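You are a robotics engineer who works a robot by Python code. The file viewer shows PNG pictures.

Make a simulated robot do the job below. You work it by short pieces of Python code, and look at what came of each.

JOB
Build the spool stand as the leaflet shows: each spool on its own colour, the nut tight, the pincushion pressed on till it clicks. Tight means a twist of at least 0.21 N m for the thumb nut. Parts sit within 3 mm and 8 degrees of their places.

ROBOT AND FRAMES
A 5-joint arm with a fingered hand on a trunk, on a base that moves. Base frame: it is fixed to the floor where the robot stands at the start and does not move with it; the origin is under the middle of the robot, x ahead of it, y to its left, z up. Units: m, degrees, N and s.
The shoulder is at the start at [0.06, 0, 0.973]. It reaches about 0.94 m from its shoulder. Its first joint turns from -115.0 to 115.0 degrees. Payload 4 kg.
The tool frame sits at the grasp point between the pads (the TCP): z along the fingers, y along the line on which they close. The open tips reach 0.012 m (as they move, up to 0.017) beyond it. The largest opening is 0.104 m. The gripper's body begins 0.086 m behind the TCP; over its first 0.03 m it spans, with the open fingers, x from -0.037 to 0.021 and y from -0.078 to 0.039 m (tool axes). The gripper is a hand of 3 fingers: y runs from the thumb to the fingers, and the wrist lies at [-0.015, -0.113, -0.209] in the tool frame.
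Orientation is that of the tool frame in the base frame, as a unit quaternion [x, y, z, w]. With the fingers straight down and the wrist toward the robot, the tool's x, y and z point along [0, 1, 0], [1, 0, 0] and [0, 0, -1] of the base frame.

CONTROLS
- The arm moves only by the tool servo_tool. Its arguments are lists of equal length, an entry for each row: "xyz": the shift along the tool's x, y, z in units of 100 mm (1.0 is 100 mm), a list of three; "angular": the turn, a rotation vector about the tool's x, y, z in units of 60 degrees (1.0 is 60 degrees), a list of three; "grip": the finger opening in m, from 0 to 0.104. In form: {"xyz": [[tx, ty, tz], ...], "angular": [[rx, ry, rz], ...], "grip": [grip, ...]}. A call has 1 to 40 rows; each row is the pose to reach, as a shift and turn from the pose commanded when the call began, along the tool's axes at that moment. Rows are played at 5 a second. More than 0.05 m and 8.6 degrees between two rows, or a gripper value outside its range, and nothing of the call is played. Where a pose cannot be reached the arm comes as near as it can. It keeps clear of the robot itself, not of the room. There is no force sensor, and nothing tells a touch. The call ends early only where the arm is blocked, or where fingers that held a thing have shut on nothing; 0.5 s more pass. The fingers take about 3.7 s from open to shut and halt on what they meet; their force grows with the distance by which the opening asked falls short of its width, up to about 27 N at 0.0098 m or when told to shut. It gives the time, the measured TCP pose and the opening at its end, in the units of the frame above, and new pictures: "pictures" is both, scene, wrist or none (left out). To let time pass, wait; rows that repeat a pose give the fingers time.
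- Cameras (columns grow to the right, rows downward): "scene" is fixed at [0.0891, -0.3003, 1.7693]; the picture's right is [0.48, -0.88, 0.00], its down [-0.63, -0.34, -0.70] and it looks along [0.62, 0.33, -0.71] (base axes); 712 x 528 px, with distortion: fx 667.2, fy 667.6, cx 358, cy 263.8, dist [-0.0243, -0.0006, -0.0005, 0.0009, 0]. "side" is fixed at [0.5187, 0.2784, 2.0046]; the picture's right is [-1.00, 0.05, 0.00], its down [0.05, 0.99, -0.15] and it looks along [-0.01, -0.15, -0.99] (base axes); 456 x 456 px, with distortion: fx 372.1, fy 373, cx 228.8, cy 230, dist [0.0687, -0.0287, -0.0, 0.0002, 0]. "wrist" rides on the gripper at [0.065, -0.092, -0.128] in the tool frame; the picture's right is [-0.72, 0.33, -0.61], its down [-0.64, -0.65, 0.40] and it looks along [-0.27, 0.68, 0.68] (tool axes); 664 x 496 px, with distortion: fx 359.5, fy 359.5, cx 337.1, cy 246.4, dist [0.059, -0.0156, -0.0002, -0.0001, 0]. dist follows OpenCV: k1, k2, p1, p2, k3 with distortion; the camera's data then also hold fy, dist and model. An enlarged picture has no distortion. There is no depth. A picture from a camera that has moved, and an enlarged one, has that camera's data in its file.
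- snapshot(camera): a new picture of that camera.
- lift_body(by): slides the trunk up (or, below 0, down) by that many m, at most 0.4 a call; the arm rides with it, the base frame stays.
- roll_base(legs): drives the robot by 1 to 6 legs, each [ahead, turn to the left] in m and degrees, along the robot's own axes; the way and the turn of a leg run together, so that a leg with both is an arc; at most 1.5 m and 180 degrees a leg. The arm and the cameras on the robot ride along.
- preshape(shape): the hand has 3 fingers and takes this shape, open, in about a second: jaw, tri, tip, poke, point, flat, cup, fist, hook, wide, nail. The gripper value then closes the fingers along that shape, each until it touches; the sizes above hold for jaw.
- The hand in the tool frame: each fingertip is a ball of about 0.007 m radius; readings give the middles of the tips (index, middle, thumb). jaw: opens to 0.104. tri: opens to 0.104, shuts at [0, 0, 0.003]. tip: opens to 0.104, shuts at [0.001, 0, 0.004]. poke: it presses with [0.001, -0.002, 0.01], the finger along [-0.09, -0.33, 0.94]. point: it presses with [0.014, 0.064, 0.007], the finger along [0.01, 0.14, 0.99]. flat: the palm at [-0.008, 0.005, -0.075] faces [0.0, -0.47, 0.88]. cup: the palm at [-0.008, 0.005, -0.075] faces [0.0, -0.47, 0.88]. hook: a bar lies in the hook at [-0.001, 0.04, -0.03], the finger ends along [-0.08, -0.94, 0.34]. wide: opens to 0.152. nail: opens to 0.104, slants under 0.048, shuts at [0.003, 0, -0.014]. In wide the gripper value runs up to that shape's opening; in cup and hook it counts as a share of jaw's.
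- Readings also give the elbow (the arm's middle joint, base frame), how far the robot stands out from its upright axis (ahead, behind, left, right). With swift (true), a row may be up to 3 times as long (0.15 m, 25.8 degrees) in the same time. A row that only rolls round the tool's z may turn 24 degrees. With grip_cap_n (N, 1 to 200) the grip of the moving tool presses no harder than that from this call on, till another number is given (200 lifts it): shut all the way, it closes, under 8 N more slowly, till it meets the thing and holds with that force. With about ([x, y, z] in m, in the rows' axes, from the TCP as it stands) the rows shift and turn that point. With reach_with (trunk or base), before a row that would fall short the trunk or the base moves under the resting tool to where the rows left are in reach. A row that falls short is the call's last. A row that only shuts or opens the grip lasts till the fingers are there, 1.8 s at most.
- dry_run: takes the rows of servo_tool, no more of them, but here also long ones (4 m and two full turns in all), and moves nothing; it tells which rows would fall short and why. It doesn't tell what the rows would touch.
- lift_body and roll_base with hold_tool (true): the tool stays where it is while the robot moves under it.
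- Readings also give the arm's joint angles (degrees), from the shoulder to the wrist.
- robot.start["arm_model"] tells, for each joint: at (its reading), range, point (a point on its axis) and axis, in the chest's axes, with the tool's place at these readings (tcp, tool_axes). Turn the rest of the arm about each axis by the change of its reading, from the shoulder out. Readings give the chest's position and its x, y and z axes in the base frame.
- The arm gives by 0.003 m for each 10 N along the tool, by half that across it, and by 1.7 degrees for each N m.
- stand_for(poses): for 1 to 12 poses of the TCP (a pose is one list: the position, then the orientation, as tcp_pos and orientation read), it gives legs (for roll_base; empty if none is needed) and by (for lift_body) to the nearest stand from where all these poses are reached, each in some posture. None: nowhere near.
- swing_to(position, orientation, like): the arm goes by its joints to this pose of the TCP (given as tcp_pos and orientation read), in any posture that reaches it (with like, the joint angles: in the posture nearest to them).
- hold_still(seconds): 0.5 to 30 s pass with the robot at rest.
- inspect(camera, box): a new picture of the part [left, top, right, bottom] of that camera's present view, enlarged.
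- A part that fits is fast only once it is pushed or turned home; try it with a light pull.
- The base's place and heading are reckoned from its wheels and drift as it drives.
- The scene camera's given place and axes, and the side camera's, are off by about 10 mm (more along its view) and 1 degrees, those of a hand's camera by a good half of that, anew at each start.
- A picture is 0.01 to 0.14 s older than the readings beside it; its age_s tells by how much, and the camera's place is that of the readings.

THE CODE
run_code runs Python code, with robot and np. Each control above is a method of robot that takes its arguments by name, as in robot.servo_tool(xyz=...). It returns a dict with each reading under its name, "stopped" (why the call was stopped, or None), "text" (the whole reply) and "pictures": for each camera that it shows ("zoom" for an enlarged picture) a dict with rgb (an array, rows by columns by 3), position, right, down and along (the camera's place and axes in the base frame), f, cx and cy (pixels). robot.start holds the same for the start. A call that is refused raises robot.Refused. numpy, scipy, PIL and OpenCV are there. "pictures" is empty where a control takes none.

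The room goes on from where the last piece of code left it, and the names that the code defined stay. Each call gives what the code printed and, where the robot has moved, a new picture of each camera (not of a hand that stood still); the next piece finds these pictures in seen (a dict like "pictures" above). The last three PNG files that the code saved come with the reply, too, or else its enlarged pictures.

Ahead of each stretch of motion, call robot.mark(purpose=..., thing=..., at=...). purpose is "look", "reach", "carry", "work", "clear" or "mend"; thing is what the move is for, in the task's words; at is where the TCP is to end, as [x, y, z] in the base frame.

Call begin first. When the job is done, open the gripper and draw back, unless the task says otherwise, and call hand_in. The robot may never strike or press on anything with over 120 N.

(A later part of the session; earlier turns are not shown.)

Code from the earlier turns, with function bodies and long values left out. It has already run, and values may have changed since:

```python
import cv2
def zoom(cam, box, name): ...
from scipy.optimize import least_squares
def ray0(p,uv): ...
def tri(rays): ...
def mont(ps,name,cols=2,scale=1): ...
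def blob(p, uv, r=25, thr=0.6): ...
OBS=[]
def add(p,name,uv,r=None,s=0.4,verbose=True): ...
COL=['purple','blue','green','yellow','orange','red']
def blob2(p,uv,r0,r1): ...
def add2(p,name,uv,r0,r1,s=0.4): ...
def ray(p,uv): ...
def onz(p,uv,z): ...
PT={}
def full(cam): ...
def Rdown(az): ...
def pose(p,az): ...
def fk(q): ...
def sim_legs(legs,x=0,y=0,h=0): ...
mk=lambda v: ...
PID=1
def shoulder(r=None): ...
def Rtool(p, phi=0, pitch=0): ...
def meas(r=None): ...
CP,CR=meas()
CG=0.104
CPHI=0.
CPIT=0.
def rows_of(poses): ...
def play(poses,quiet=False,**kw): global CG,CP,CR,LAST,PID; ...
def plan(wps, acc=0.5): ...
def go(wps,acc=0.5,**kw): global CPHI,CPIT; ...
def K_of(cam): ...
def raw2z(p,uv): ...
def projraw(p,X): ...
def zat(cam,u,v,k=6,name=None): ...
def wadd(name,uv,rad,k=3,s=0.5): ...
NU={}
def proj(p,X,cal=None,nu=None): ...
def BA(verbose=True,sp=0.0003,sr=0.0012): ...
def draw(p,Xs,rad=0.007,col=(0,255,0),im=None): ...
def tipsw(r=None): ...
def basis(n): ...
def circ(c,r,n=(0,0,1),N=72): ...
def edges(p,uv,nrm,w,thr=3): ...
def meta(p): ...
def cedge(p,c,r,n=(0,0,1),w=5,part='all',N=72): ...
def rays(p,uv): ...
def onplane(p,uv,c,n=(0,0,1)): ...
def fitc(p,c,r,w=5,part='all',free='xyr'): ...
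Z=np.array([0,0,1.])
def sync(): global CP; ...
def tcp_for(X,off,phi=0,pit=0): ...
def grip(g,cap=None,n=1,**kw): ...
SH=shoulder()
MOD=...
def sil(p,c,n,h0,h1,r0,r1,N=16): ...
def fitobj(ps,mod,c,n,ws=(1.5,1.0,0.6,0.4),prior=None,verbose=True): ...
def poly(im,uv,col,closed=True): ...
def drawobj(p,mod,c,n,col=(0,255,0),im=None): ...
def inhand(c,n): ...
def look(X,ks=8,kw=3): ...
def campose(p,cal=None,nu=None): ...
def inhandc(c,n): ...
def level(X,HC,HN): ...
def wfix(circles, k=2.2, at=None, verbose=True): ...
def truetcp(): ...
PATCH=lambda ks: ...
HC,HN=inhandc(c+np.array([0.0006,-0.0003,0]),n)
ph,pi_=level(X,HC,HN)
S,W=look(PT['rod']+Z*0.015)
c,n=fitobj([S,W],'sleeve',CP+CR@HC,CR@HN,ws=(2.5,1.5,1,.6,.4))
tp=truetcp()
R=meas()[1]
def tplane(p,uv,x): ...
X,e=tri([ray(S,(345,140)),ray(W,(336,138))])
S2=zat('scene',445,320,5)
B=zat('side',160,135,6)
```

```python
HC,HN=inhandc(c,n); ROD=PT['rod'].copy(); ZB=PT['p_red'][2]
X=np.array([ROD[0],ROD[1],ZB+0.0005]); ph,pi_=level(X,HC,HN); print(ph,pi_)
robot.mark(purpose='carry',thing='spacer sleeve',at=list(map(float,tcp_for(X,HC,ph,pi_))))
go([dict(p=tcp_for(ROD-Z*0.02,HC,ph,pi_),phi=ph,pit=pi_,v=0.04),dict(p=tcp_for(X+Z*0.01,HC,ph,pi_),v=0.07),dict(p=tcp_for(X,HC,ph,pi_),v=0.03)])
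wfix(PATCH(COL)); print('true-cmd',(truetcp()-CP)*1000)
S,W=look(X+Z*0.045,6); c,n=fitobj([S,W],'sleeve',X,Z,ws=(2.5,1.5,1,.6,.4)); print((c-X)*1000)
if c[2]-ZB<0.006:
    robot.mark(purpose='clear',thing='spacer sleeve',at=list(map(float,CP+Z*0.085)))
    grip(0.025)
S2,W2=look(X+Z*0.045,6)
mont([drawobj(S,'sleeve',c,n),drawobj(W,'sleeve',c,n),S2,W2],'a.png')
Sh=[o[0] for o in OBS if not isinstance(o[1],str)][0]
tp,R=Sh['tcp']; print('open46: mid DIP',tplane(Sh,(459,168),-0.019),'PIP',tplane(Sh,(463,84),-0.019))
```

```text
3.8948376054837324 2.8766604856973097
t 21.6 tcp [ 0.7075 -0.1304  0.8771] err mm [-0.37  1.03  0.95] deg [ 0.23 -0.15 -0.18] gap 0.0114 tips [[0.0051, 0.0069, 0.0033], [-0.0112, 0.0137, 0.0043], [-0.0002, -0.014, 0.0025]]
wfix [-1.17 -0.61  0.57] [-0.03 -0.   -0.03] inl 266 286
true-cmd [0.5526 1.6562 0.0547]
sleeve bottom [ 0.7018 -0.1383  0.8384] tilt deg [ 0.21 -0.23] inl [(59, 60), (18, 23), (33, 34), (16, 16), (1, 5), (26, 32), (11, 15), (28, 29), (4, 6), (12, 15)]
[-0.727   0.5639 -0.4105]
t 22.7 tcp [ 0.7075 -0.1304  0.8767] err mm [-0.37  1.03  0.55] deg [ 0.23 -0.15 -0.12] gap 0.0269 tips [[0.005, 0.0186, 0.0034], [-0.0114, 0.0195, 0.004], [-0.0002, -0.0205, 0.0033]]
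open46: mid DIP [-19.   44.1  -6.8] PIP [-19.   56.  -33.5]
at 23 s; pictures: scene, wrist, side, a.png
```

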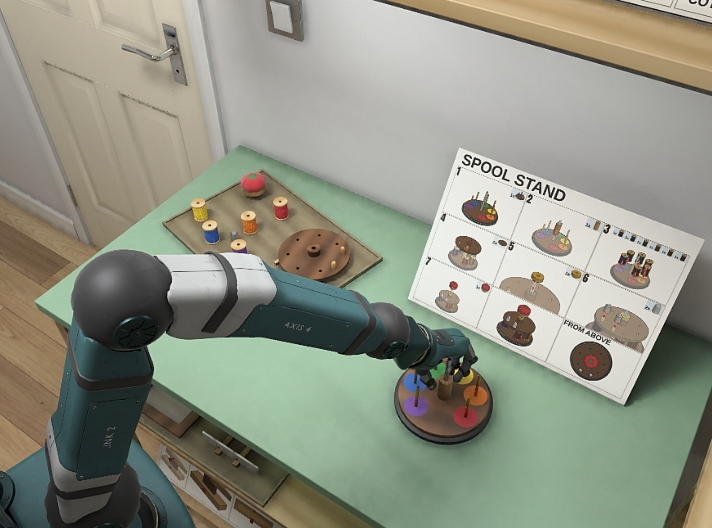

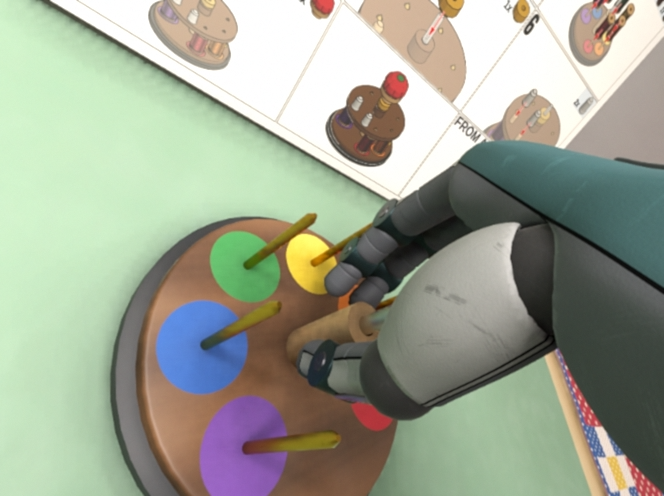

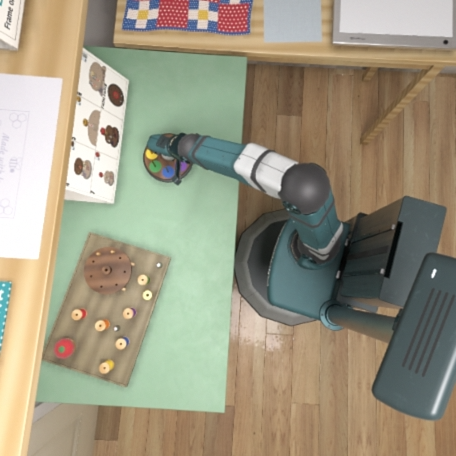

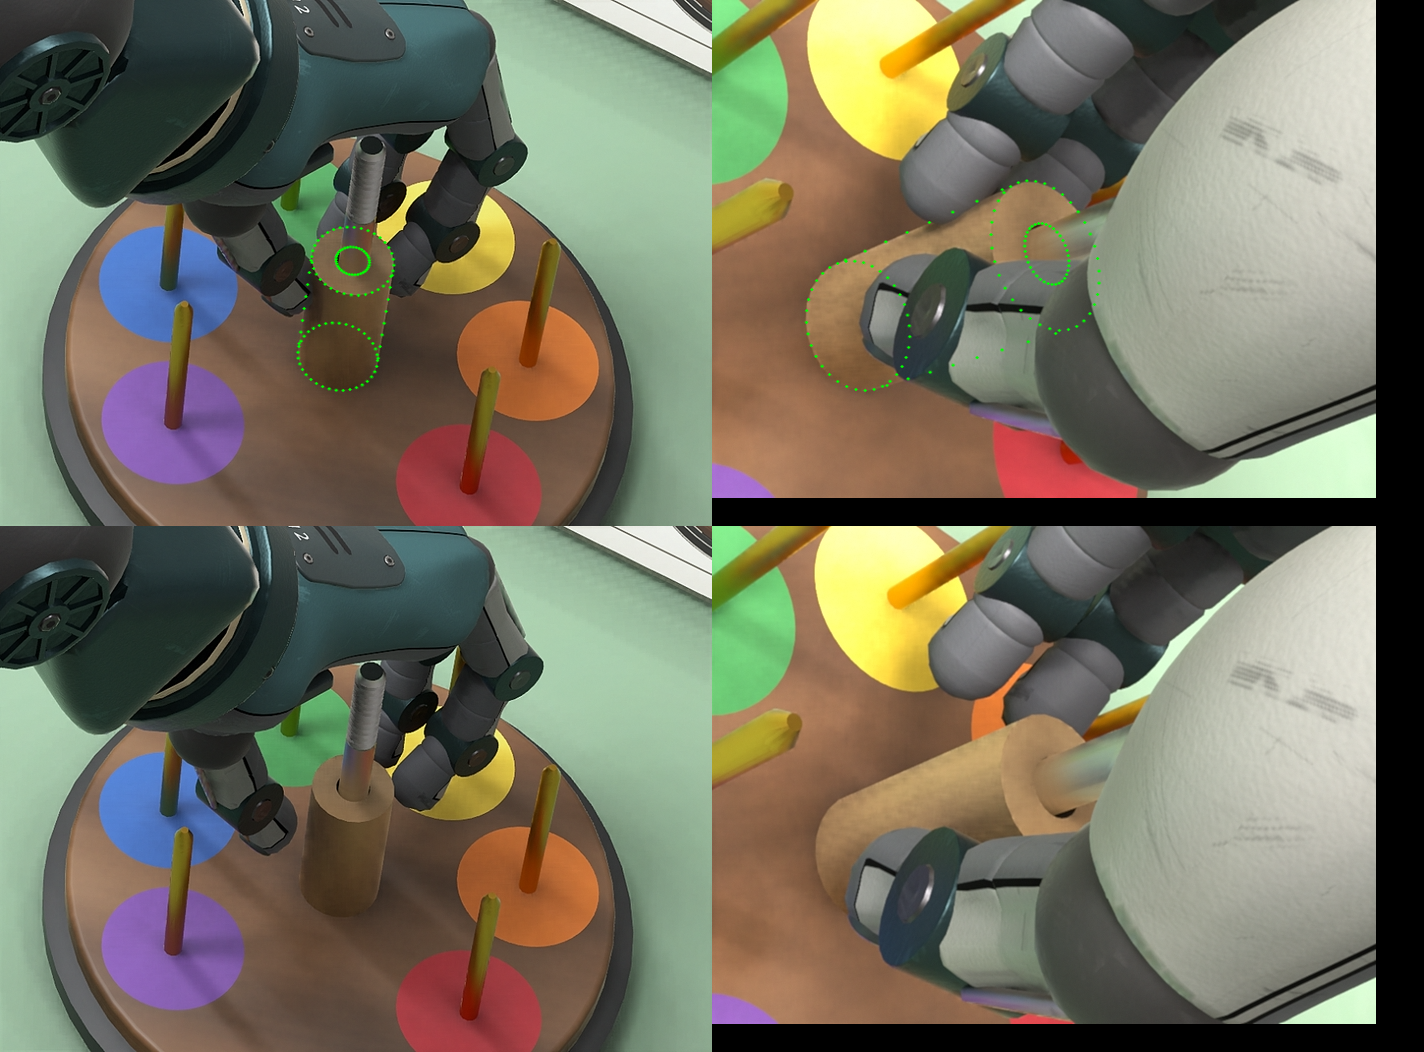

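```python
import itertools
def spheres(gap):
    t=gap*500+7; out=[]
    def seg(a,b,ra,rb,N=7):
        for s in np.linspace(0,1,N): out.append([*(np.array(a)*(1-s)+np.array(b)*s),ra*(1-s)+rb*s])
    for x in(5.8,-11.2):
        seg([x,t,4],[x,t+14.7,-6],7,8.3); seg([x,t+14.7,-6],[x,t+27.5,-31.5],8.3,8.8); seg([x,t+27.5,-31.5],[x,35,-75],8.8,9)
    seg([0,-t-1,3],[0,-t-10,-16],8,9.5); seg([0,-t-10,-16],[0,-t/2-29,-52],9.5,13); seg([0,-t/2-29,-52],[0,-35,-85],13,17)
    return np.array(out)/1000
def clear(p,R,gap,cyl):
    sp=spheres(gap); X=p+sp[:,:3]@R.T; best=(1,None)
    for nm,(x,y,zt,r) in cyl.items():
        dr=np.hypot(X[:,0]-x,X[:,1]-y)-r; dz=X[:,2]-zt
        d=np.where((dr>0)&(dz>0),np.hypot(dr,dz),np.maximum(dr,dz))-sp[:,3]
        if d.min()<best[0]: best=(d.min(),nm)
    return best
GO=np.array([-0.0025,0.0005,0.004]); GD=0.010
def standobs(k,placed):
    cyl={'rod':(*ROD,0.004),'sleeve':(ROD[0],ROD[1],ZB+.046,.011)}
    for j in COL:
        if j==k: continue
        cyl['pin'+j]=(*PT['t_'+j],.0025)
        if j in placed: cyl['sp'+j]=(*PT['t_'+j][:2],ZB+.042,.0157)
    return cyl
PH=range(-28,29,4)
print(list(PH))
for i,k in enumerate(COL):
    nb=[COL[j] for j in(i-1,i+1) if 0<=j<6]
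    ps=[tcp_for(PT['p_'+k]+Z*(.042-GD+0.002),GO,ph) for ph in PH]; Rs=[Rtool(p,ph) for p,ph in zip(ps,PH)]
    for m in range(len(nb)+1):
        for pl in itertools.combinations(nb,m):
            print(k,pl,[int(round(1000*clear(p,R,0.034,standobs(k,pl))[0])) for p,R in zip(ps,Rs)])
def trayobs(k,gone=()):
    cyl={j:(*PT[j],.015) for j in COL}; cyl.update(cush=(*PT['cush'],.028),nut=(*PT['nut'],.014),th1=(*PT['th1'],.009),th2=(*PT['th2'],.009),disc=(*PT['hub'][:2],PT['h0'][2],.072))
    return {a:b for a,b in cyl.items() if a!=k and a not in gone}
for k in COL:
    ps=[tcp_for(PT[k]-Z*GD,GO,ph) for ph in PH]
    print('tray',k,[int(round(1000*clear(p,Rtool(p,ph),0.040,trayobs(k))[0])) for p,ph in zip(ps,PH)])
```

```text
[-28, -24, -20, -16, -12, -8, -4, 0, 4, 8, 12, 16, 20, 24, 28]
purple () [4, 0, -2, -4, -6, -10, -9, -5, -11, -8, -5, -4, -1, 2, -2]
purple ('blue',) [4, 0, -2, -4, -6, -10, -9, -5, -11, -8, -5, -4, -5, -8, -11]
blue () [-11, -11, -8, -2, -1, -5, -9, -8, -3, -6, -9, -7, -3, 0, 4]
blue ('purple',) [-11, -11, -8, -2, -1, -5, -9, -8, -3, -6, -9, -7, -3, 0, 4]
blue ('green',) [-11, -11, -8, -8, -9, -10, -10, -9, -10, -9, -9, -9, -8, -8, -7]
blue ('purple', 'green') [-11, -11, -8, -8, -9, -10, -10, -9, -10, -9, -9, -9, -8, -8, -7]
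green () [-7, -10, -6, -2, 2, 2, 1, 0, -1, -2, -3, -4, -4, -5, -5]
green ('blue',) [-7, -10, -6, -2, -4, -5, -6, -6, -7, -8, -8, -8, -7, -8, -8]
green ('yellow',) [-13, -13, -12, -10, -9, -6, -3, 0, -1, -2, -3, -4, -4, -5, -5]
green ('blue', 'yellow') [-13, -13, -12, -10, -9, -6, -6, -6, -7, -8, -8, -8, -7, -8, -8]
yellow () [-3, -1, 1, 2, 3, 4, 5, 5, 5, 4, 3, 2, 0, -1, -2]
yellow ('green',) [-5, -5, -3, -2, -1, 1, 2, 4, 5, 4, 3, 2, 0, -1, -2]
yellow ('orange',) [-3, -1, 1, 2, 3, 4, 5, 5, 5, 4, 3, 2, 0, -1, -2]
yellow ('green', 'orange') [-5, -5, -3, -2, -1, 1, 2, 4, 5, 4, 3, 2, 0, -1, -2]
orange () [0, 0, 1, 1, 2, 3, 3, 3, 2, 2, 1, 0, -2, -3, -5]
orange ('yellow',) [0, 0, 1, 1, 2, 3, 3, 3, 2, 2, 1, 0, -2, -3, -5]
orange ('red',) [0, 0, 1, 1, 2, 3, 3, 3, 2, 2, 1, 0, -2, -3, -5]
orange ('yellow', 'red') [0, 0, 1, 1, 2, 3, 3, 3, 2, 2, 1, 0, -2, -3, -5]
red () [17, 19, 21, 21, 20, 17, 15, 12, 8, 5, 0, -4, -8, -9, -5]
red ('orange',) [14, 12, 10, 8, 6, 4, 2, -1, -5, -8, -9, -11, -12, -12, -13]
tray purple [31, 28, 25, 22, 20, 19, 18, 17, 15, 14, 13, 12, 12, 12, 13]
tray blue [12, 16, 19, 21, 23, 24, 20, 17, 14, 11, 10, 9, 9, 10, 12]
tray green [14, 14, 14, 15, 15, 15, 16, 16, 17, 18, 19, 21, 22, 20, 18]
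tray yellow [35, 34, 34, 33, 32, 30, 29, 27, 26, 24, 23, 22, 20, 19, 18]
tray orange [4, 4, 4, 5, 5, 6, 7, 9, 10, 12, 13, 15, 17, 19, 21]
tray red [20, 21, 22, 23, 24, 25, 27, 28, 30, 30, 25, 21, 16, 13, 10]
at 23 s; pictures: none, as the robot has not moved
```

```python
def minh(k,pl,ph,pit,gd,gap=0.033,m=0.001):
    R=Rtool(PT['p_'+k],ph,pit); ob=standobs(k,pl)
    for h in range(0,60):
        p=PT['p_'+k]+Z*(.042-gd+h/1000)-R@GO
        if clear(p,R,gap,ob)[0]>m: return h
PH=range(-36,37,4)
print(list(PH))
for k,pl in [('purple',()),('blue',('purple',)),('blue',('purple','green')),('green',()),('green',('blue',))]:
    for pit in(-8,0,8,14):
        print(k,pl,pit,[minh(k,pl,ph,pit,0.008) for ph in PH])
MOD['t']=dict(c=[],s=[(.006,.036,.0135,.0135)])
Q=zat('scene',268,281,14)
c0=PT['green']-Z*.042
mont([drawobj(Q,'t',c0,Z,(255,0,0),drawobj(Q,'spool',c0,Z))],'a.png')
```

```text
[-36, -32, -28, -24, -20, -16, -12, -8, -4, 0, 4, 8, 12, 16, 20, 24, 28, 32, 36]
purple () -8 [0, 0, 0, 11, 14, 59, None, None, None, 58, None, None, None, 55, 13, 8, 20, 29, 32]
purple () 0 [0, 0, 0, 2, 7, 46, 53, 54, 51, 49, 53, 54, 52, 9, 6, 0, 18, 25, 28]
purple () 8 [0, 0, 0, 0, 0, 3, 38, 42, 39, 35, 40, 42, 35, 2, 0, 3, 15, 21, 24]
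purple () 14 [0, 0, 0, 0, 0, 0, 0, 25, 24, 0, 25, 24, 0, 0, 0, 3, 12, 17, 20]
blue ('purple',) -8 [None, None, None, 55, 25, 3, 24, 27, 27, 27, 26, 25, 26, 26, 25, 22, 0, 0, 0]
blue ('purple',) 0 [None, None, None, 53, 32, 15, 18, 20, 21, 21, 19, 19, 20, 20, 19, 14, 0, 0, 0]
blue ('purple',) 8 [None, 58, 54, 48, 38, 17, 10, 14, 15, 15, 12, 11, 13, 13, 11, 0, 0, 0, 0]
blue ('purple',) 14 [55, 53, 49, 43, 35, 18, 0, 8, 9, 8, 0, 2, 6, 6, 0, 0, 0, 0, 0]
blue ('purple', 'green') -8 [None, None, None, 55, 25, 17, 24, 27, 27, 27, 26, 25, 26, 26, 25, 22, 15, 14, 13]
blue ('purple', 'green') 0 [None, None, None, 53, 32, 15, 18, 20, 21, 21, 19, 19, 20, 20, 19, 14, 11, 10, 8]
blue ('purple', 'green') 8 [None, 58, 54, 48, 38, 17, 10, 14, 15, 15, 12, 11, 13, 13, 11, 8, 7, 5, 2]
blue ('purple', 'green') 14 [55, 53, 49, 43, 35, 18, 6, 8, 9, 8, 7, 6, 6, 6, 5, 4, 3, 1, 0]
green () -8 [30, 31, 31, 30, 29, 24, 0, 0, 0, 0, 0, 0, 0, 0, 0, 0, 0, 1, 2]
green () 0 [25, 27, 27, 26, 24, 20, 0, 0, 0, 3, 8, 9, 11, 11, 12, 12, 13, 13, 12]
green () 8 [20, 22, 22, 21, 19, 15, 6, 8, 12, 14, 16, 18, 19, 19, 20, 20, 20, 21, 21]
green () 14 [20, 18, 18, 17, 15, 10, 12, 14, 18, 19, 21, 22, 23, 24, 25, 25, 25, 26, 27]
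green ('blue',) -8 [30, 31, 31, 30, 29, 24, 5, 8, 10, 11, 11, 12, 12, 12, 12, 11, 10, 9, 7]
green ('blue',) 0 [25, 27, 27, 26, 24, 20, 9, 12, 14, 15, 15, 16, 16, 16, 16, 15, 14, 13, 12]
green ('blue',) 8 [20, 22, 22, 21, 19, 15, 14, 15, 17, 18, 19, 19, 19, 19, 20, 20, 20, 21, 21]
green ('blue',) 14 [20, 18, 18, 17, 15, 15, 16, 18, 19, 20, 21, 22, 23, 24, 25, 25, 25, 26, 27]
at 23 s; pictures: a.png
```

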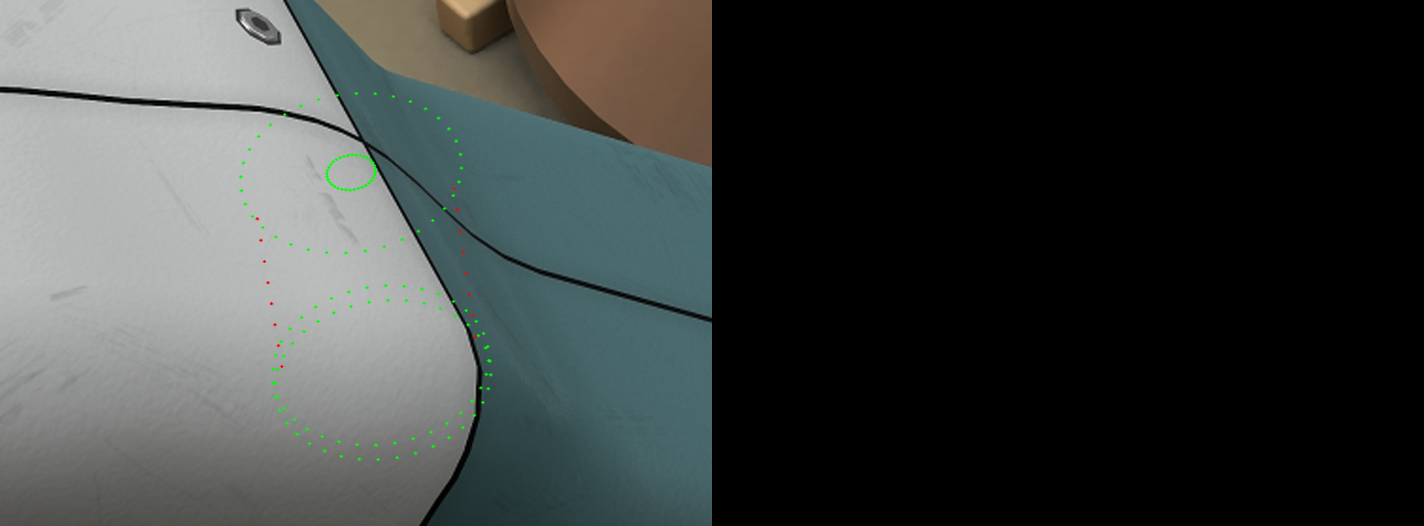

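```python
GONE=set(); PLACED=[]
def TRAYC(): return [(PT[k],.015) for k in COL if k not in GONE]+[(PT[k],.0033) for k in COL if k not in GONE]+([(PT['h%d'%i],.0033) for i in range(6)] if 'disc' not in GONE else [])
def visible(circles,m=15):
    W0=zat('wrist',320,325,3); o,R=campose(W0); out=[]
    for c,r in circles:
        q=(c-o)@R
        if q[2]>0.03 and abs(q[0]/q[2])<0.85 and abs(q[1]/q[2])<0.64: out.append((c,r))
    return out
def reach(name,g,ph,pit,gap,up,zc=0.975,upto=None):
    robot.mark(purpose='reach',thing=name,at=list(map(float,g)))
    a=np.array([CP[0],CP[1],zc]) if upto is None else np.array([*upto,zc])
    b=np.array([g[0],g[1],g[2]+0.06]); m=(a+b)/2; m[0]=min(m[0],0.79); m[2]=zc-0.005
    go([dict(p=a,v=0.15,b=zc-up),dict(p=m,b=0.12,g=gap,phi=(CPHI+ph)/2,pit=(CPIT+pit)/2),dict(p=b,b=0.03,phi=ph,pit=pit),dict(p=g,v=0.07)])
def chk(X,off):
    wfix(visible(TRAYC()),k=1.0); tp=truetcp(); R=meas()[1]
    e=R.T@(X-tp)-off; print('true-cmd',((tp-CP)*1000).round(2),'target off (tool, mm)',(e*1000).round(2)); return e
CP=CP+np.array([0,0.0006,0.0008])
k='red'; GD=0.010; X=PT[k]-Z*GD; g=tcp_for(X,GO,-4,0)
reach('red spool',g,-4,0,0.042,0.955)
e=chk(X,GO)
S,W=look(PT[k]-Z*.02); mont([drawobj(S,'t',PT[k]-Z*.042,Z,(255,255,0),drawobj(S,'spool',PT[k]-Z*.042,Z)),drawobj(W,'t',PT[k]-Z*.042,Z,(255,255,0),drawobj(W,'spool',PT[k]-Z*.042,Z))],'a.png')
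```

```text
t 27.2 tcp [0.9713 0.348  0.8623] err mm [0.3  0.81 0.95] deg [-0.05 -0.1  -0.11] gap 0.0412 tips [[0.0059, 0.0285, 0.0042], [-0.0106, 0.0276, 0.0036], [0.0003, -0.028, 0.0032]]
wfix [ 0.81 -0.24  0.45] [-0.02  0.02  0.02] inl 187 189
true-cmd [1.11 0.36 1.21] target off (tool, mm) [-0.24 -1.16  1.21]
at 27 s; pictures: scene, wrist, side, a.png
```

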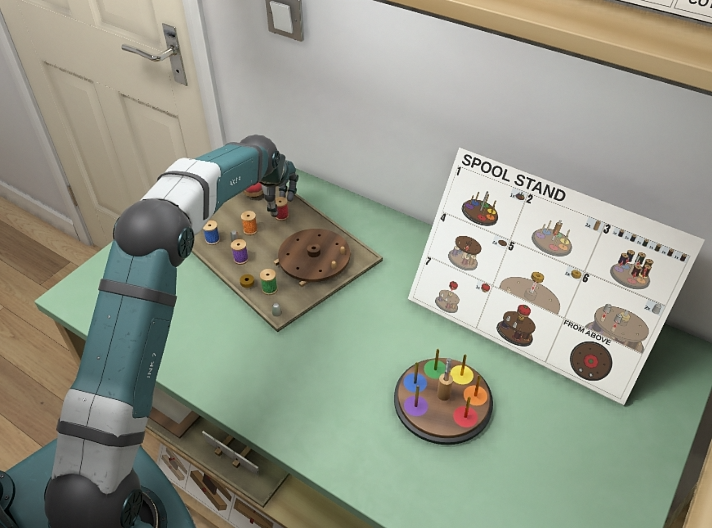

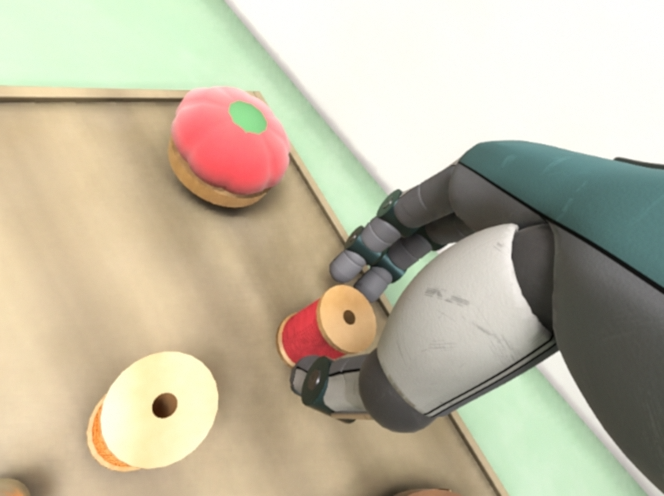

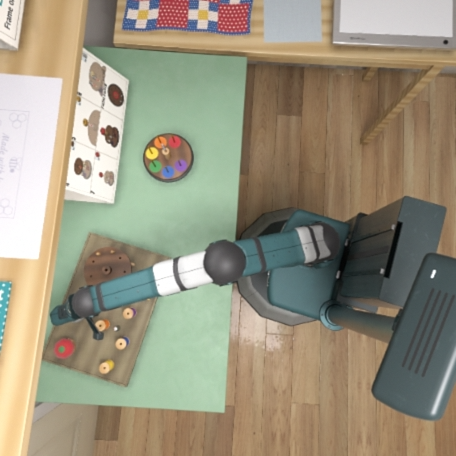

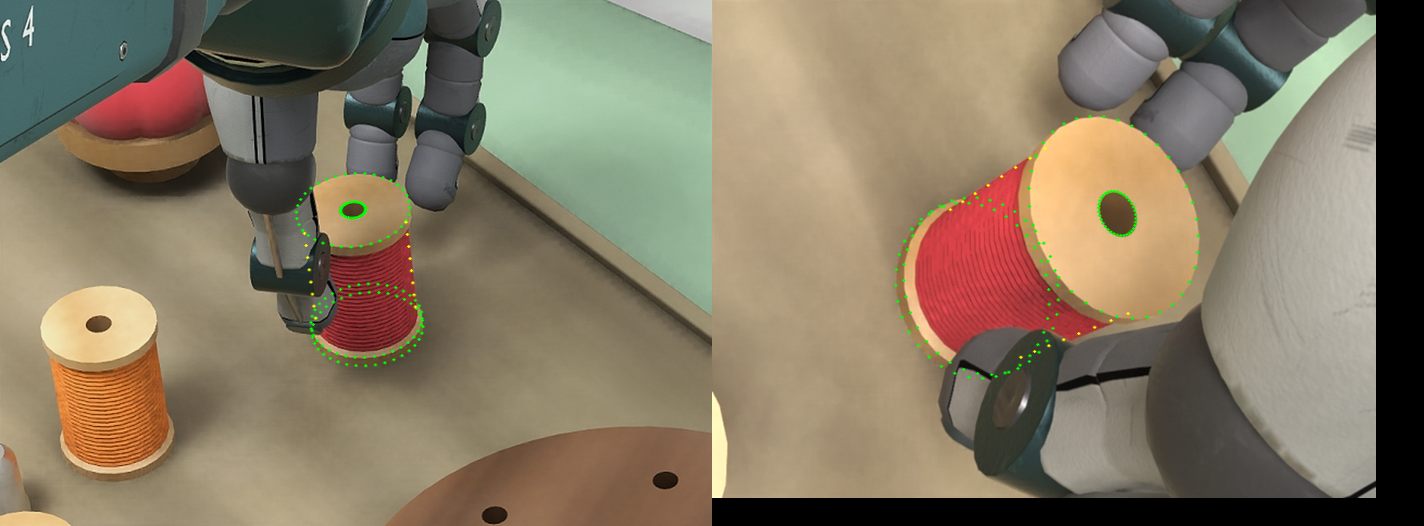

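```python
MOD['spool']['s']=[(.008,.034,.0135,.0135)]
MOD['spool']['c']=[(.042,.015,'all'),(.042,.0033,'all'),(0,.015,'near'),(.003,.015,'near'),(.039,.015,'near')]
def close(gap,e=None,cap=None,mid=None):
    p=CP+(CR@e if e is not None else 0); kw=dict(grip_cap_n=cap) if cap else {}
    return play([(p,CR,mid or (CG+gap)/2+0.002),(p,CR,gap),(p,CR,gap)],**kw)
close(0.021,e,cap=14)
S,W=look(PT[k]-Z*.02); wfix(visible([t for t in TRAYC() if t[0] is not PT[k]]),k=1.0)
c,n=fitobj([S,W],'spool',PT[k]-Z*.042,Z); print(inhand(c,n))
mont([drawobj(S,'spool',c,n),drawobj(W,'spool',c,n)],'a.png')
```

```text
t 29.0 tcp [0.9695 0.3469 0.86  ] err mm [-0.38  0.05 -0.13] deg [-0.05 -0.1  -0.11] gap 0.0236 tips [[0.0065, 0.0173, 0.0042], [-0.0119, 0.0175, 0.0039], [0.0005, -0.0192, 0.0022]]
wfix [-0.74  0.49  1.1 ] [-0. -0.  0.] inl 95 96
spool bottom [0.9706 0.3444 0.8253] tilt deg [-0.12 -0.42] inl [(47, 52), (36, 36), (29, 34), (36, 36), (23, 24), (0, 16), (1, 4), (51, 53), (36, 36), (25, 28), (26, 28), (18, 18), (2, 6), (2, 2)]
(array([-0.0044,  0.0007,  0.0345]), array([ 0.0439, -0.0022, -0.999 ]))
at 29 s; pictures: scene, wrist, side, a.png
```

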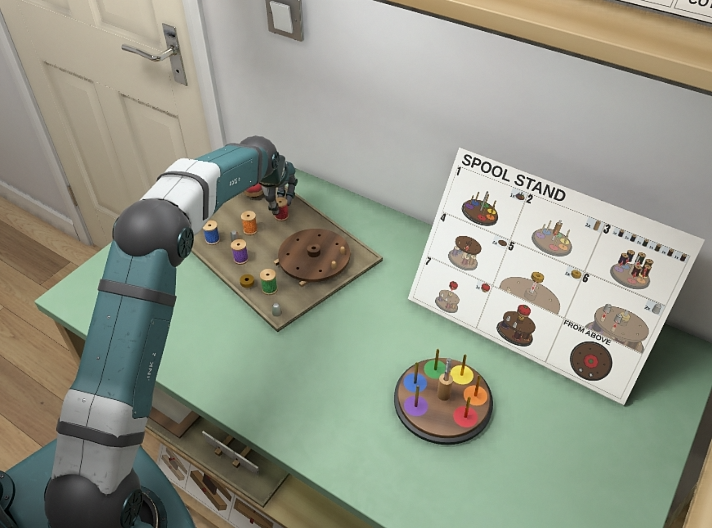

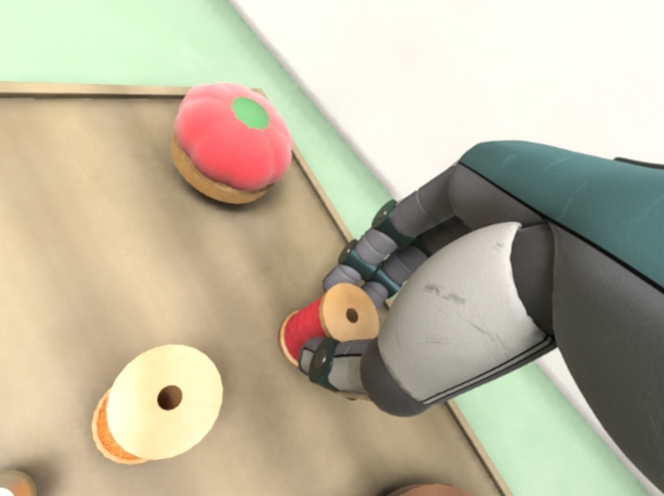

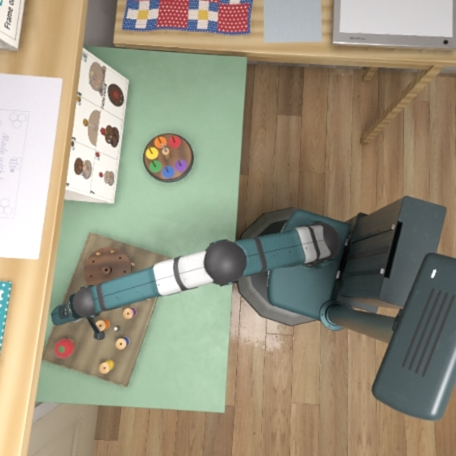

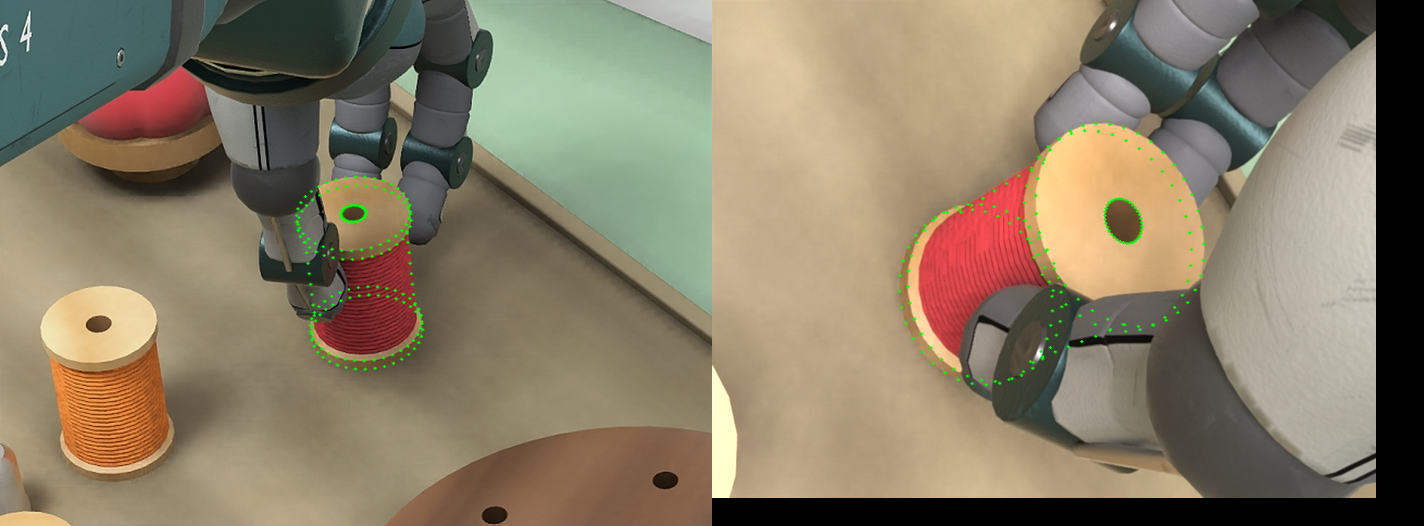

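```python
def objclear(c,r,cyl):
    best=(1,None)
    for nm,(x,y,zt,rr) in cyl.items():
        dr=np.hypot(c[0]-x,c[1]-y)-r-rr; dz=c[2]-zt; d=np.hypot(dr,dz) if dr>0 and dz>0 else max(dr,dz)
        if d<best[0]: best=(round(d,4),nm)
    return best
def pathclear(wps,cyl,HC=None,r=0.015):
    poses,_=plan(wps); al=[(CP,CR,CG)]+poses; a=[];b=[(1,None)]
    for p0,p1 in zip(al,al[1:]):
        for t in(0.25,.5,.75,1):
            p=p0[0]*(1-t)+p1[0]*t; R=p1[1] if t>.4 else p0[1]; a.append(clear(p,R,max(p0[2],p1[2],0.024),cyl))
            if HC is not None: b.append(objclear(p+R@HC,r,cyl))
    ra,rb=min(a,key=lambda x:x[0]),min(b,key=lambda x:x[0]); print('rows',len(poses),'hand',ra,'obj',rb); return min(ra[0],rb[0])
def STANDC(k=None): return [(PT['p_'+j],.0196) for j in COL]
def findtop(S,W,c,n,h,rad):
    X=c+n*h; rs=[]
    for p in(S,W):
        o,R=campose(p); kk=p['f']/((X-o)@R[:,2]); uv=proj(p,X); g=p['rgb'].astype(np.float32).mean(2)
        resp=cv2.GaussianBlur(g,(0,0),rad*kk*1.2)-cv2.GaussianBlur(g,(0,0),rad*kk*0.45)
        yy,xx=np.mgrid[:g.shape[0],:g.shape[1]]; resp[np.hypot(xx-uv[0],yy-uv[1])>0.006*kk]=-999
        j=np.unravel_index(resp.argmax(),g.shape); rs.append(ray(p,(j[1],j[0])))
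    return tri(rs)
def spoolpose(c0,n0):
    global S,W
    S,W=look(c0+n0*0.02,7,2.6); top,e=findtop(S,W,c0,n0,.042,.0033)
    if max(e)>1.5: print('top mismatch',e); top=c0+n0*.042
    return fitobj([S,W],'spool',top-n0*.042,n0,ws=(2,1.2,.7,.4))
def carry_spool(k,zb=0.957):
    global HC,HN,c,n
    HC,HN=inhandc(c,n); X=PT['t_'+k]+Z*0.006; ph,pit=CPHI,CPIT; h=tcp_for(X,HC,ph,pit); dz=h[2]-X[2]
    robot.mark(purpose='carry',thing=k+' spool',at=list(map(float,h-Z*0.062)))
    a=CP+Z*0.085; a[:2]+=(SH[:2]-CP[:2])*0.01; b=np.array([h[0],h[1],zb+dz]); m=(a+b)/2; m[0]=min(m[0],0.79); m[2]=max(a[2],b[2])
    wps=[dict(p=a,b=0.03,v=0.15),dict(p=m,b=0.12),dict(p=b,b=0.03),dict(p=h,v=0.08)]
    assert pathclear(wps,{**standobs(k,PLACED),**trayobs(k,GONE)},HC)>0.003
    go(wps); GONE.add(k)
    wfix(STANDC(),k=1.5); c,n=spoolpose(CP+CR@HC,CR@HN); print('to pin tip',(c-PT['t_'+k])*1000,'true-cmd',(truetcp()-CP)*1000,inhand(c,n))
    mont([drawobj(S,'spool',c,n),drawobj(W,'spool',c,n)],'a.png')
carry_spool('red')
```

```text
rows 20 hand (np.float64(0.030790590523020016), 'orange') obj (np.float64(0.0186), 'rod')
t 33.5 tcp [ 0.6818 -0.1841  0.936 ] err mm [ 0.91 -0.49 -0.23] deg [ 0.17  0.   -0.24] gap 0.0222 tips [[0.0065, 0.0173, 0.0042], [-0.0103, 0.0167, 0.0037], [0.0005, -0.0197, 0.0029]]
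wfix [ 1.22 -0.02  2.22] [-0.01  0.01 -0.03] inl 383 395
spool bottom [ 0.6789 -0.1839  0.8999] tilt deg [-0.15 -1.6 ] inl [(67, 67), (36, 36), (35, 35), (28, 30), (32, 34), (0, 3), (3, 3), (32, 49), (12, 28), (19, 27), (19, 26), (11, 20), (4, 7), (15, 15)]
to pin tip [-0.4185  1.6803  4.4948] true-cmd [ 1.1909 -2.8653 -1.0578] (array([-0.0039, -0.002 ,  0.036 ]), array([ 0.0317,  0.0158, -0.9994]))
at 33 s; pictures: scene, wrist, side, a.png
```

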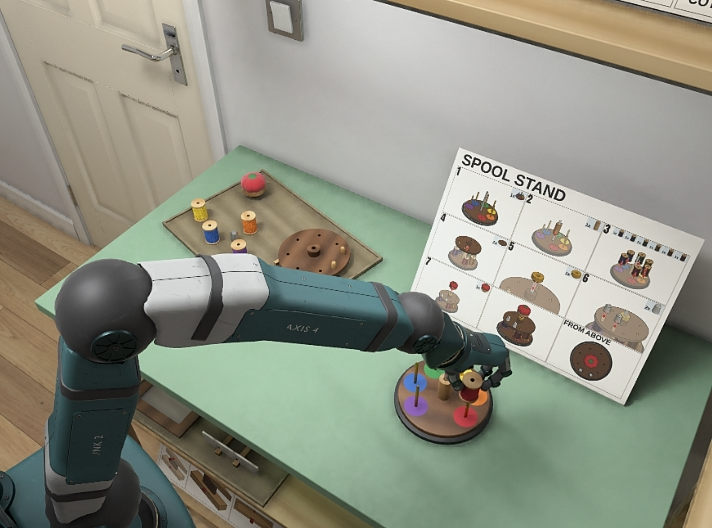

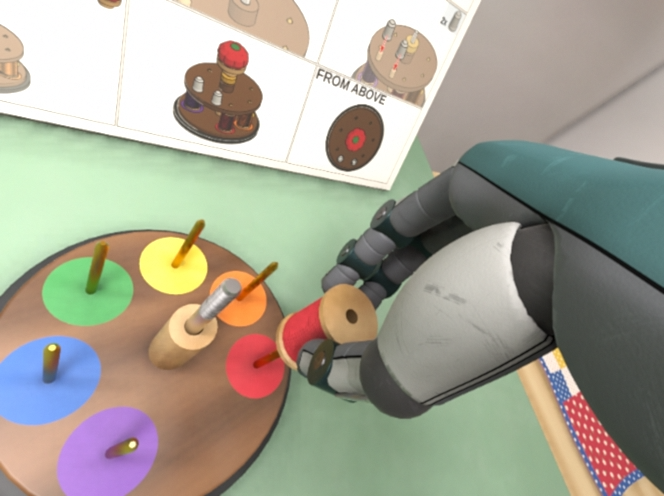

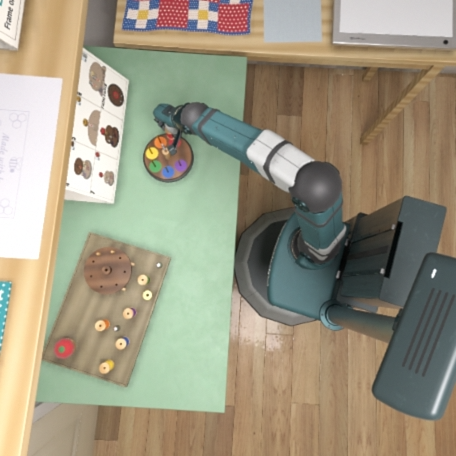

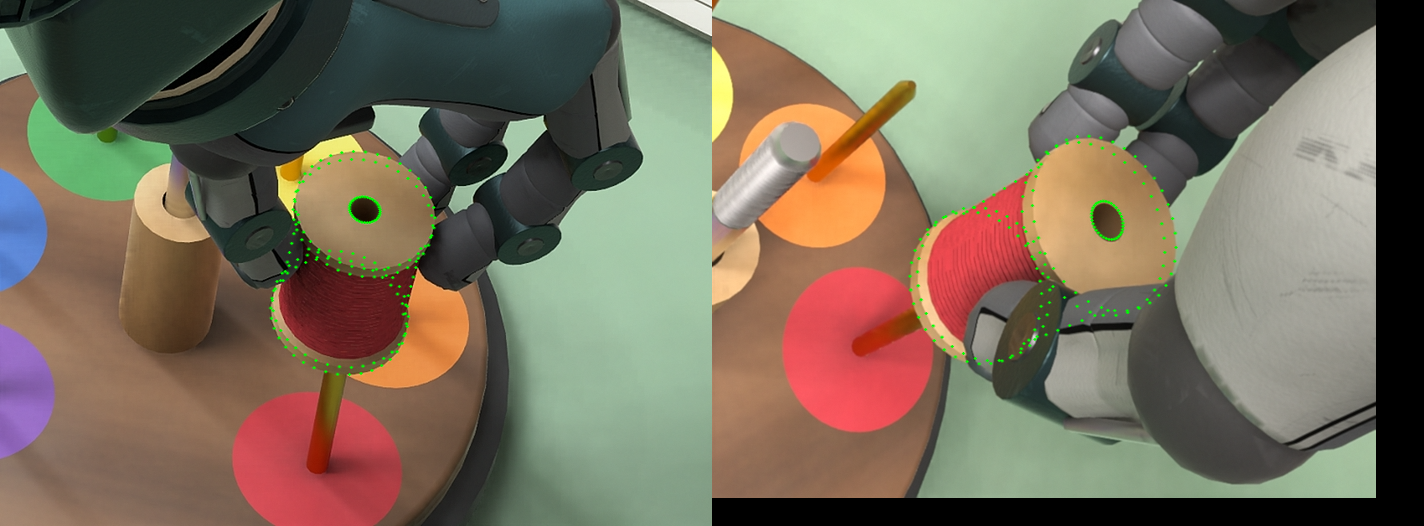

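```python
for kk in(1.0,1.5,2.2):
    Wb=wfix(STANDC(),k=kk); print(Wb['f'],Wb['cx'],Wb['cy'],Wb['position'],Wb['age_s'])
c,n=spoolpose(c,n); print('to pin tip',(c-PT['t_'+k])*1000,'true-cmd',(truetcp()-CP)*1000,inhand(c,n))
print(W['position'],meas())
for ps in([S],[W]):
    c1,n1=fitobj(ps,'spool',c,n); print((c1-PT['t_'+k])*1000)
mont([draw(Wb,[PT['t_'+j] for j in COL],0.001,im=draw(Wb,[ROD],0.0028))],'a.png',1)
```

```text
wfix [1.23 0.04 2.28] [-0.01  0.02 -0.02] inl 384 396
369.5 334.9 247.3 [ 0.661  -0.0737  1.0683] 0.134
wfix [ 1.23 -0.01  2.19] [-0.    0.01 -0.03] inl 385 395
552.9 500.5 124.2 [ 0.661  -0.0737  1.0683] 0.134
wfix [ 1.15 -0.06  2.27] [ 0.    0.01 -0.03] inl 350 357
807.4 707.5 54.6 [ 0.661  -0.0737  1.0683] 0.134
spool bottom [ 0.679  -0.1839  0.8998] tilt deg [-0.21 -1.6 ] inl [(66, 68), (36, 36), (35, 35), (28, 30), (33, 34), (1, 3), (2, 2), (35, 52), (17, 36), (23, 28), (24, 25), (13, 22), (5, 8), (14, 15)]
to pin tip [-0.3349  1.7169  4.4162] true-cmd [ 1.2686 -2.8459 -1.1109] (array([-0.0038, -0.002 ,  0.0361]), array([ 0.031 ,  0.015 , -0.9994]))
[ 0.661  -0.0737  1.0683] (array([ 0.6818, -0.1841,  0.936 ]), array([[ 0.7278,  0.6848,  0.0365],
       [ 0.6838, -0.7287,  0.0381],
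       [ 0.0527, -0.0028, -0.9986]]))
spool bottom [ 0.6804 -0.1837  0.8977] tilt deg [-0.08 -1.53] inl [(67, 68), (36, 36), (35, 35), (28, 30), (34, 35), (1, 5), (1, 4)]
[1.0297 1.9275 2.3576]
spool bottom [ 0.6788 -0.184   0.8995] tilt deg [-0.36 -1.63] inl [(53, 56), (36, 36), (28, 28), (25, 28), (18, 20), (4, 8), (0, 9)]
[-0.483   1.5843  4.1369]
at 33 s; pictures: a.png
```

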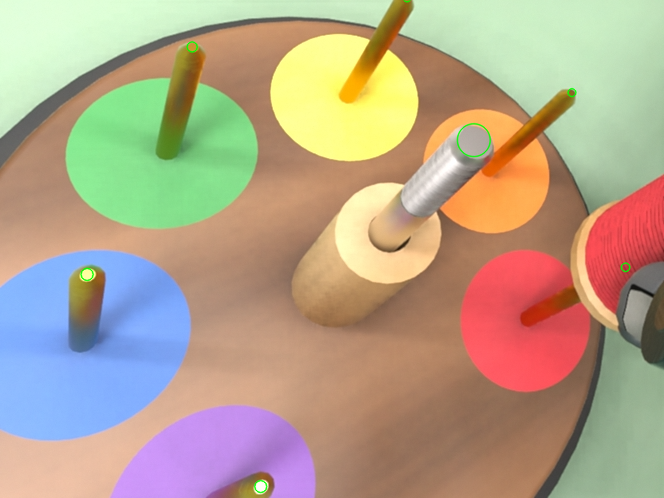

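```python
def thread(k,hrel=0.001,gap=0.033,check=True):
    global HC,HN,c,n
    HC,HN=inhandc(c,n); T=PT['t_'+k]; ph,pit=level(T,HC,HN); f=lambda z:tcp_for([T[0],T[1],z],HC,ph,pit)
    print('phi,pit',ph,pit)
    ob=standobs(k,PLACED)
    while clear(f(ZB+hrel),Rtool(f(ZB+hrel),ph,pit),gap,ob)[0]<0.0005: hrel+=0.001
    print('release height',hrel,clear(f(ZB+hrel),Rtool(f(ZB+hrel),ph,pit),gap,ob)); assert hrel<0.02
    robot.mark(purpose='carry',thing=k+' spool',at=list(map(float,f(ZB+hrel))))
    w1=[dict(p=f(T[2]+0.0015),phi=ph,pit=pit,v=0.02),dict(p=f(T[2]-0.007),v=0.025)]
    w2=lambda:[dict(p=f(ZB+hrel+0.006),v=0.07),dict(p=f(ZB+hrel),v=0.03)]
    if check:
        go(w1); wfix(STANDC(),k=1.5); c,n=spoolpose(CP+CR@HC,CR@HN); print('to pin tip',(c-T)*1000)
        if c[2]-T[2]>-0.004:
            mont([drawobj(S,'spool',c,n),drawobj(W,'spool',c,n)],'a.png'); raise RuntimeError('not entered')
        go(w2())
    else: go(w1+w2())
    robot.mark(purpose='clear',thing=k+' spool',at=list(map(float,CP+Z*0.08)))
    grip(gap); PLACED.append(k)
    S2,W2=look(PT['p_'+k]+Z*.03,6,2.6); wfix(STANDC(),k=1.5)
    mont([drawobj(S2,'spool',PT['p_'+k],Z),drawobj(W2,'spool',PT['p_'+k],Z)],'a.png')
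thread('red',gap=0.035)
```

```text
phi,pit -2.30483255519885 1.0259917076693437
release height 0.001 (np.float64(0.013617530005824018), 'pinorange')
t 34.9 tcp [ 0.6816 -0.1842  0.9249] err mm [0.29 0.05 0.12] deg [-0.23  0.06  0.13] gap 0.0206 tips [[0.0065, 0.0173, 0.0042], [-0.0103, 0.0167, 0.0037], [0.0, -0.0199, 0.003]]
wfix [-0.71 -0.12  0.41] [-0.01 -0.01 -0.02] inl 360 372
spool bottom [ 0.6793 -0.1862  0.8889] tilt deg [-0.09 -0.23] inl [(68, 70), (36, 36), (32, 33), (27, 29), (31, 32), (0, 4), (1, 3), (33, 53), (16, 36), (22, 28), (25, 26), (14, 21), (4, 7), (14, 15)]
to pin tip [-0.0099 -0.6054 -6.4692]
t 36.4 tcp [ 0.682  -0.1837  0.8767] err mm [0.69 0.55 0.95] deg [-0.27  0.17 -0.01] gap 0.0204 tips [[0.0065, 0.0173, 0.0042], [-0.0103, 0.0167, 0.0037], [0.0012, -0.02, 0.003]]
t 37.5 tcp [ 0.6819 -0.1837  0.8769] err mm [0.59 0.55 1.15] deg [-0.27  0.16  0.13] gap 0.0334 tips [[0.0062, 0.0241, 0.0037], [-0.0111, 0.0242, 0.0044], [-0.0005, -0.0269, 0.0027]]
wfix [ 0.09 -0.17  2.61] [-0.01 -0.   -0.03] inl 313 336
at 38 s; pictures: scene, wrist, side, a.png
```

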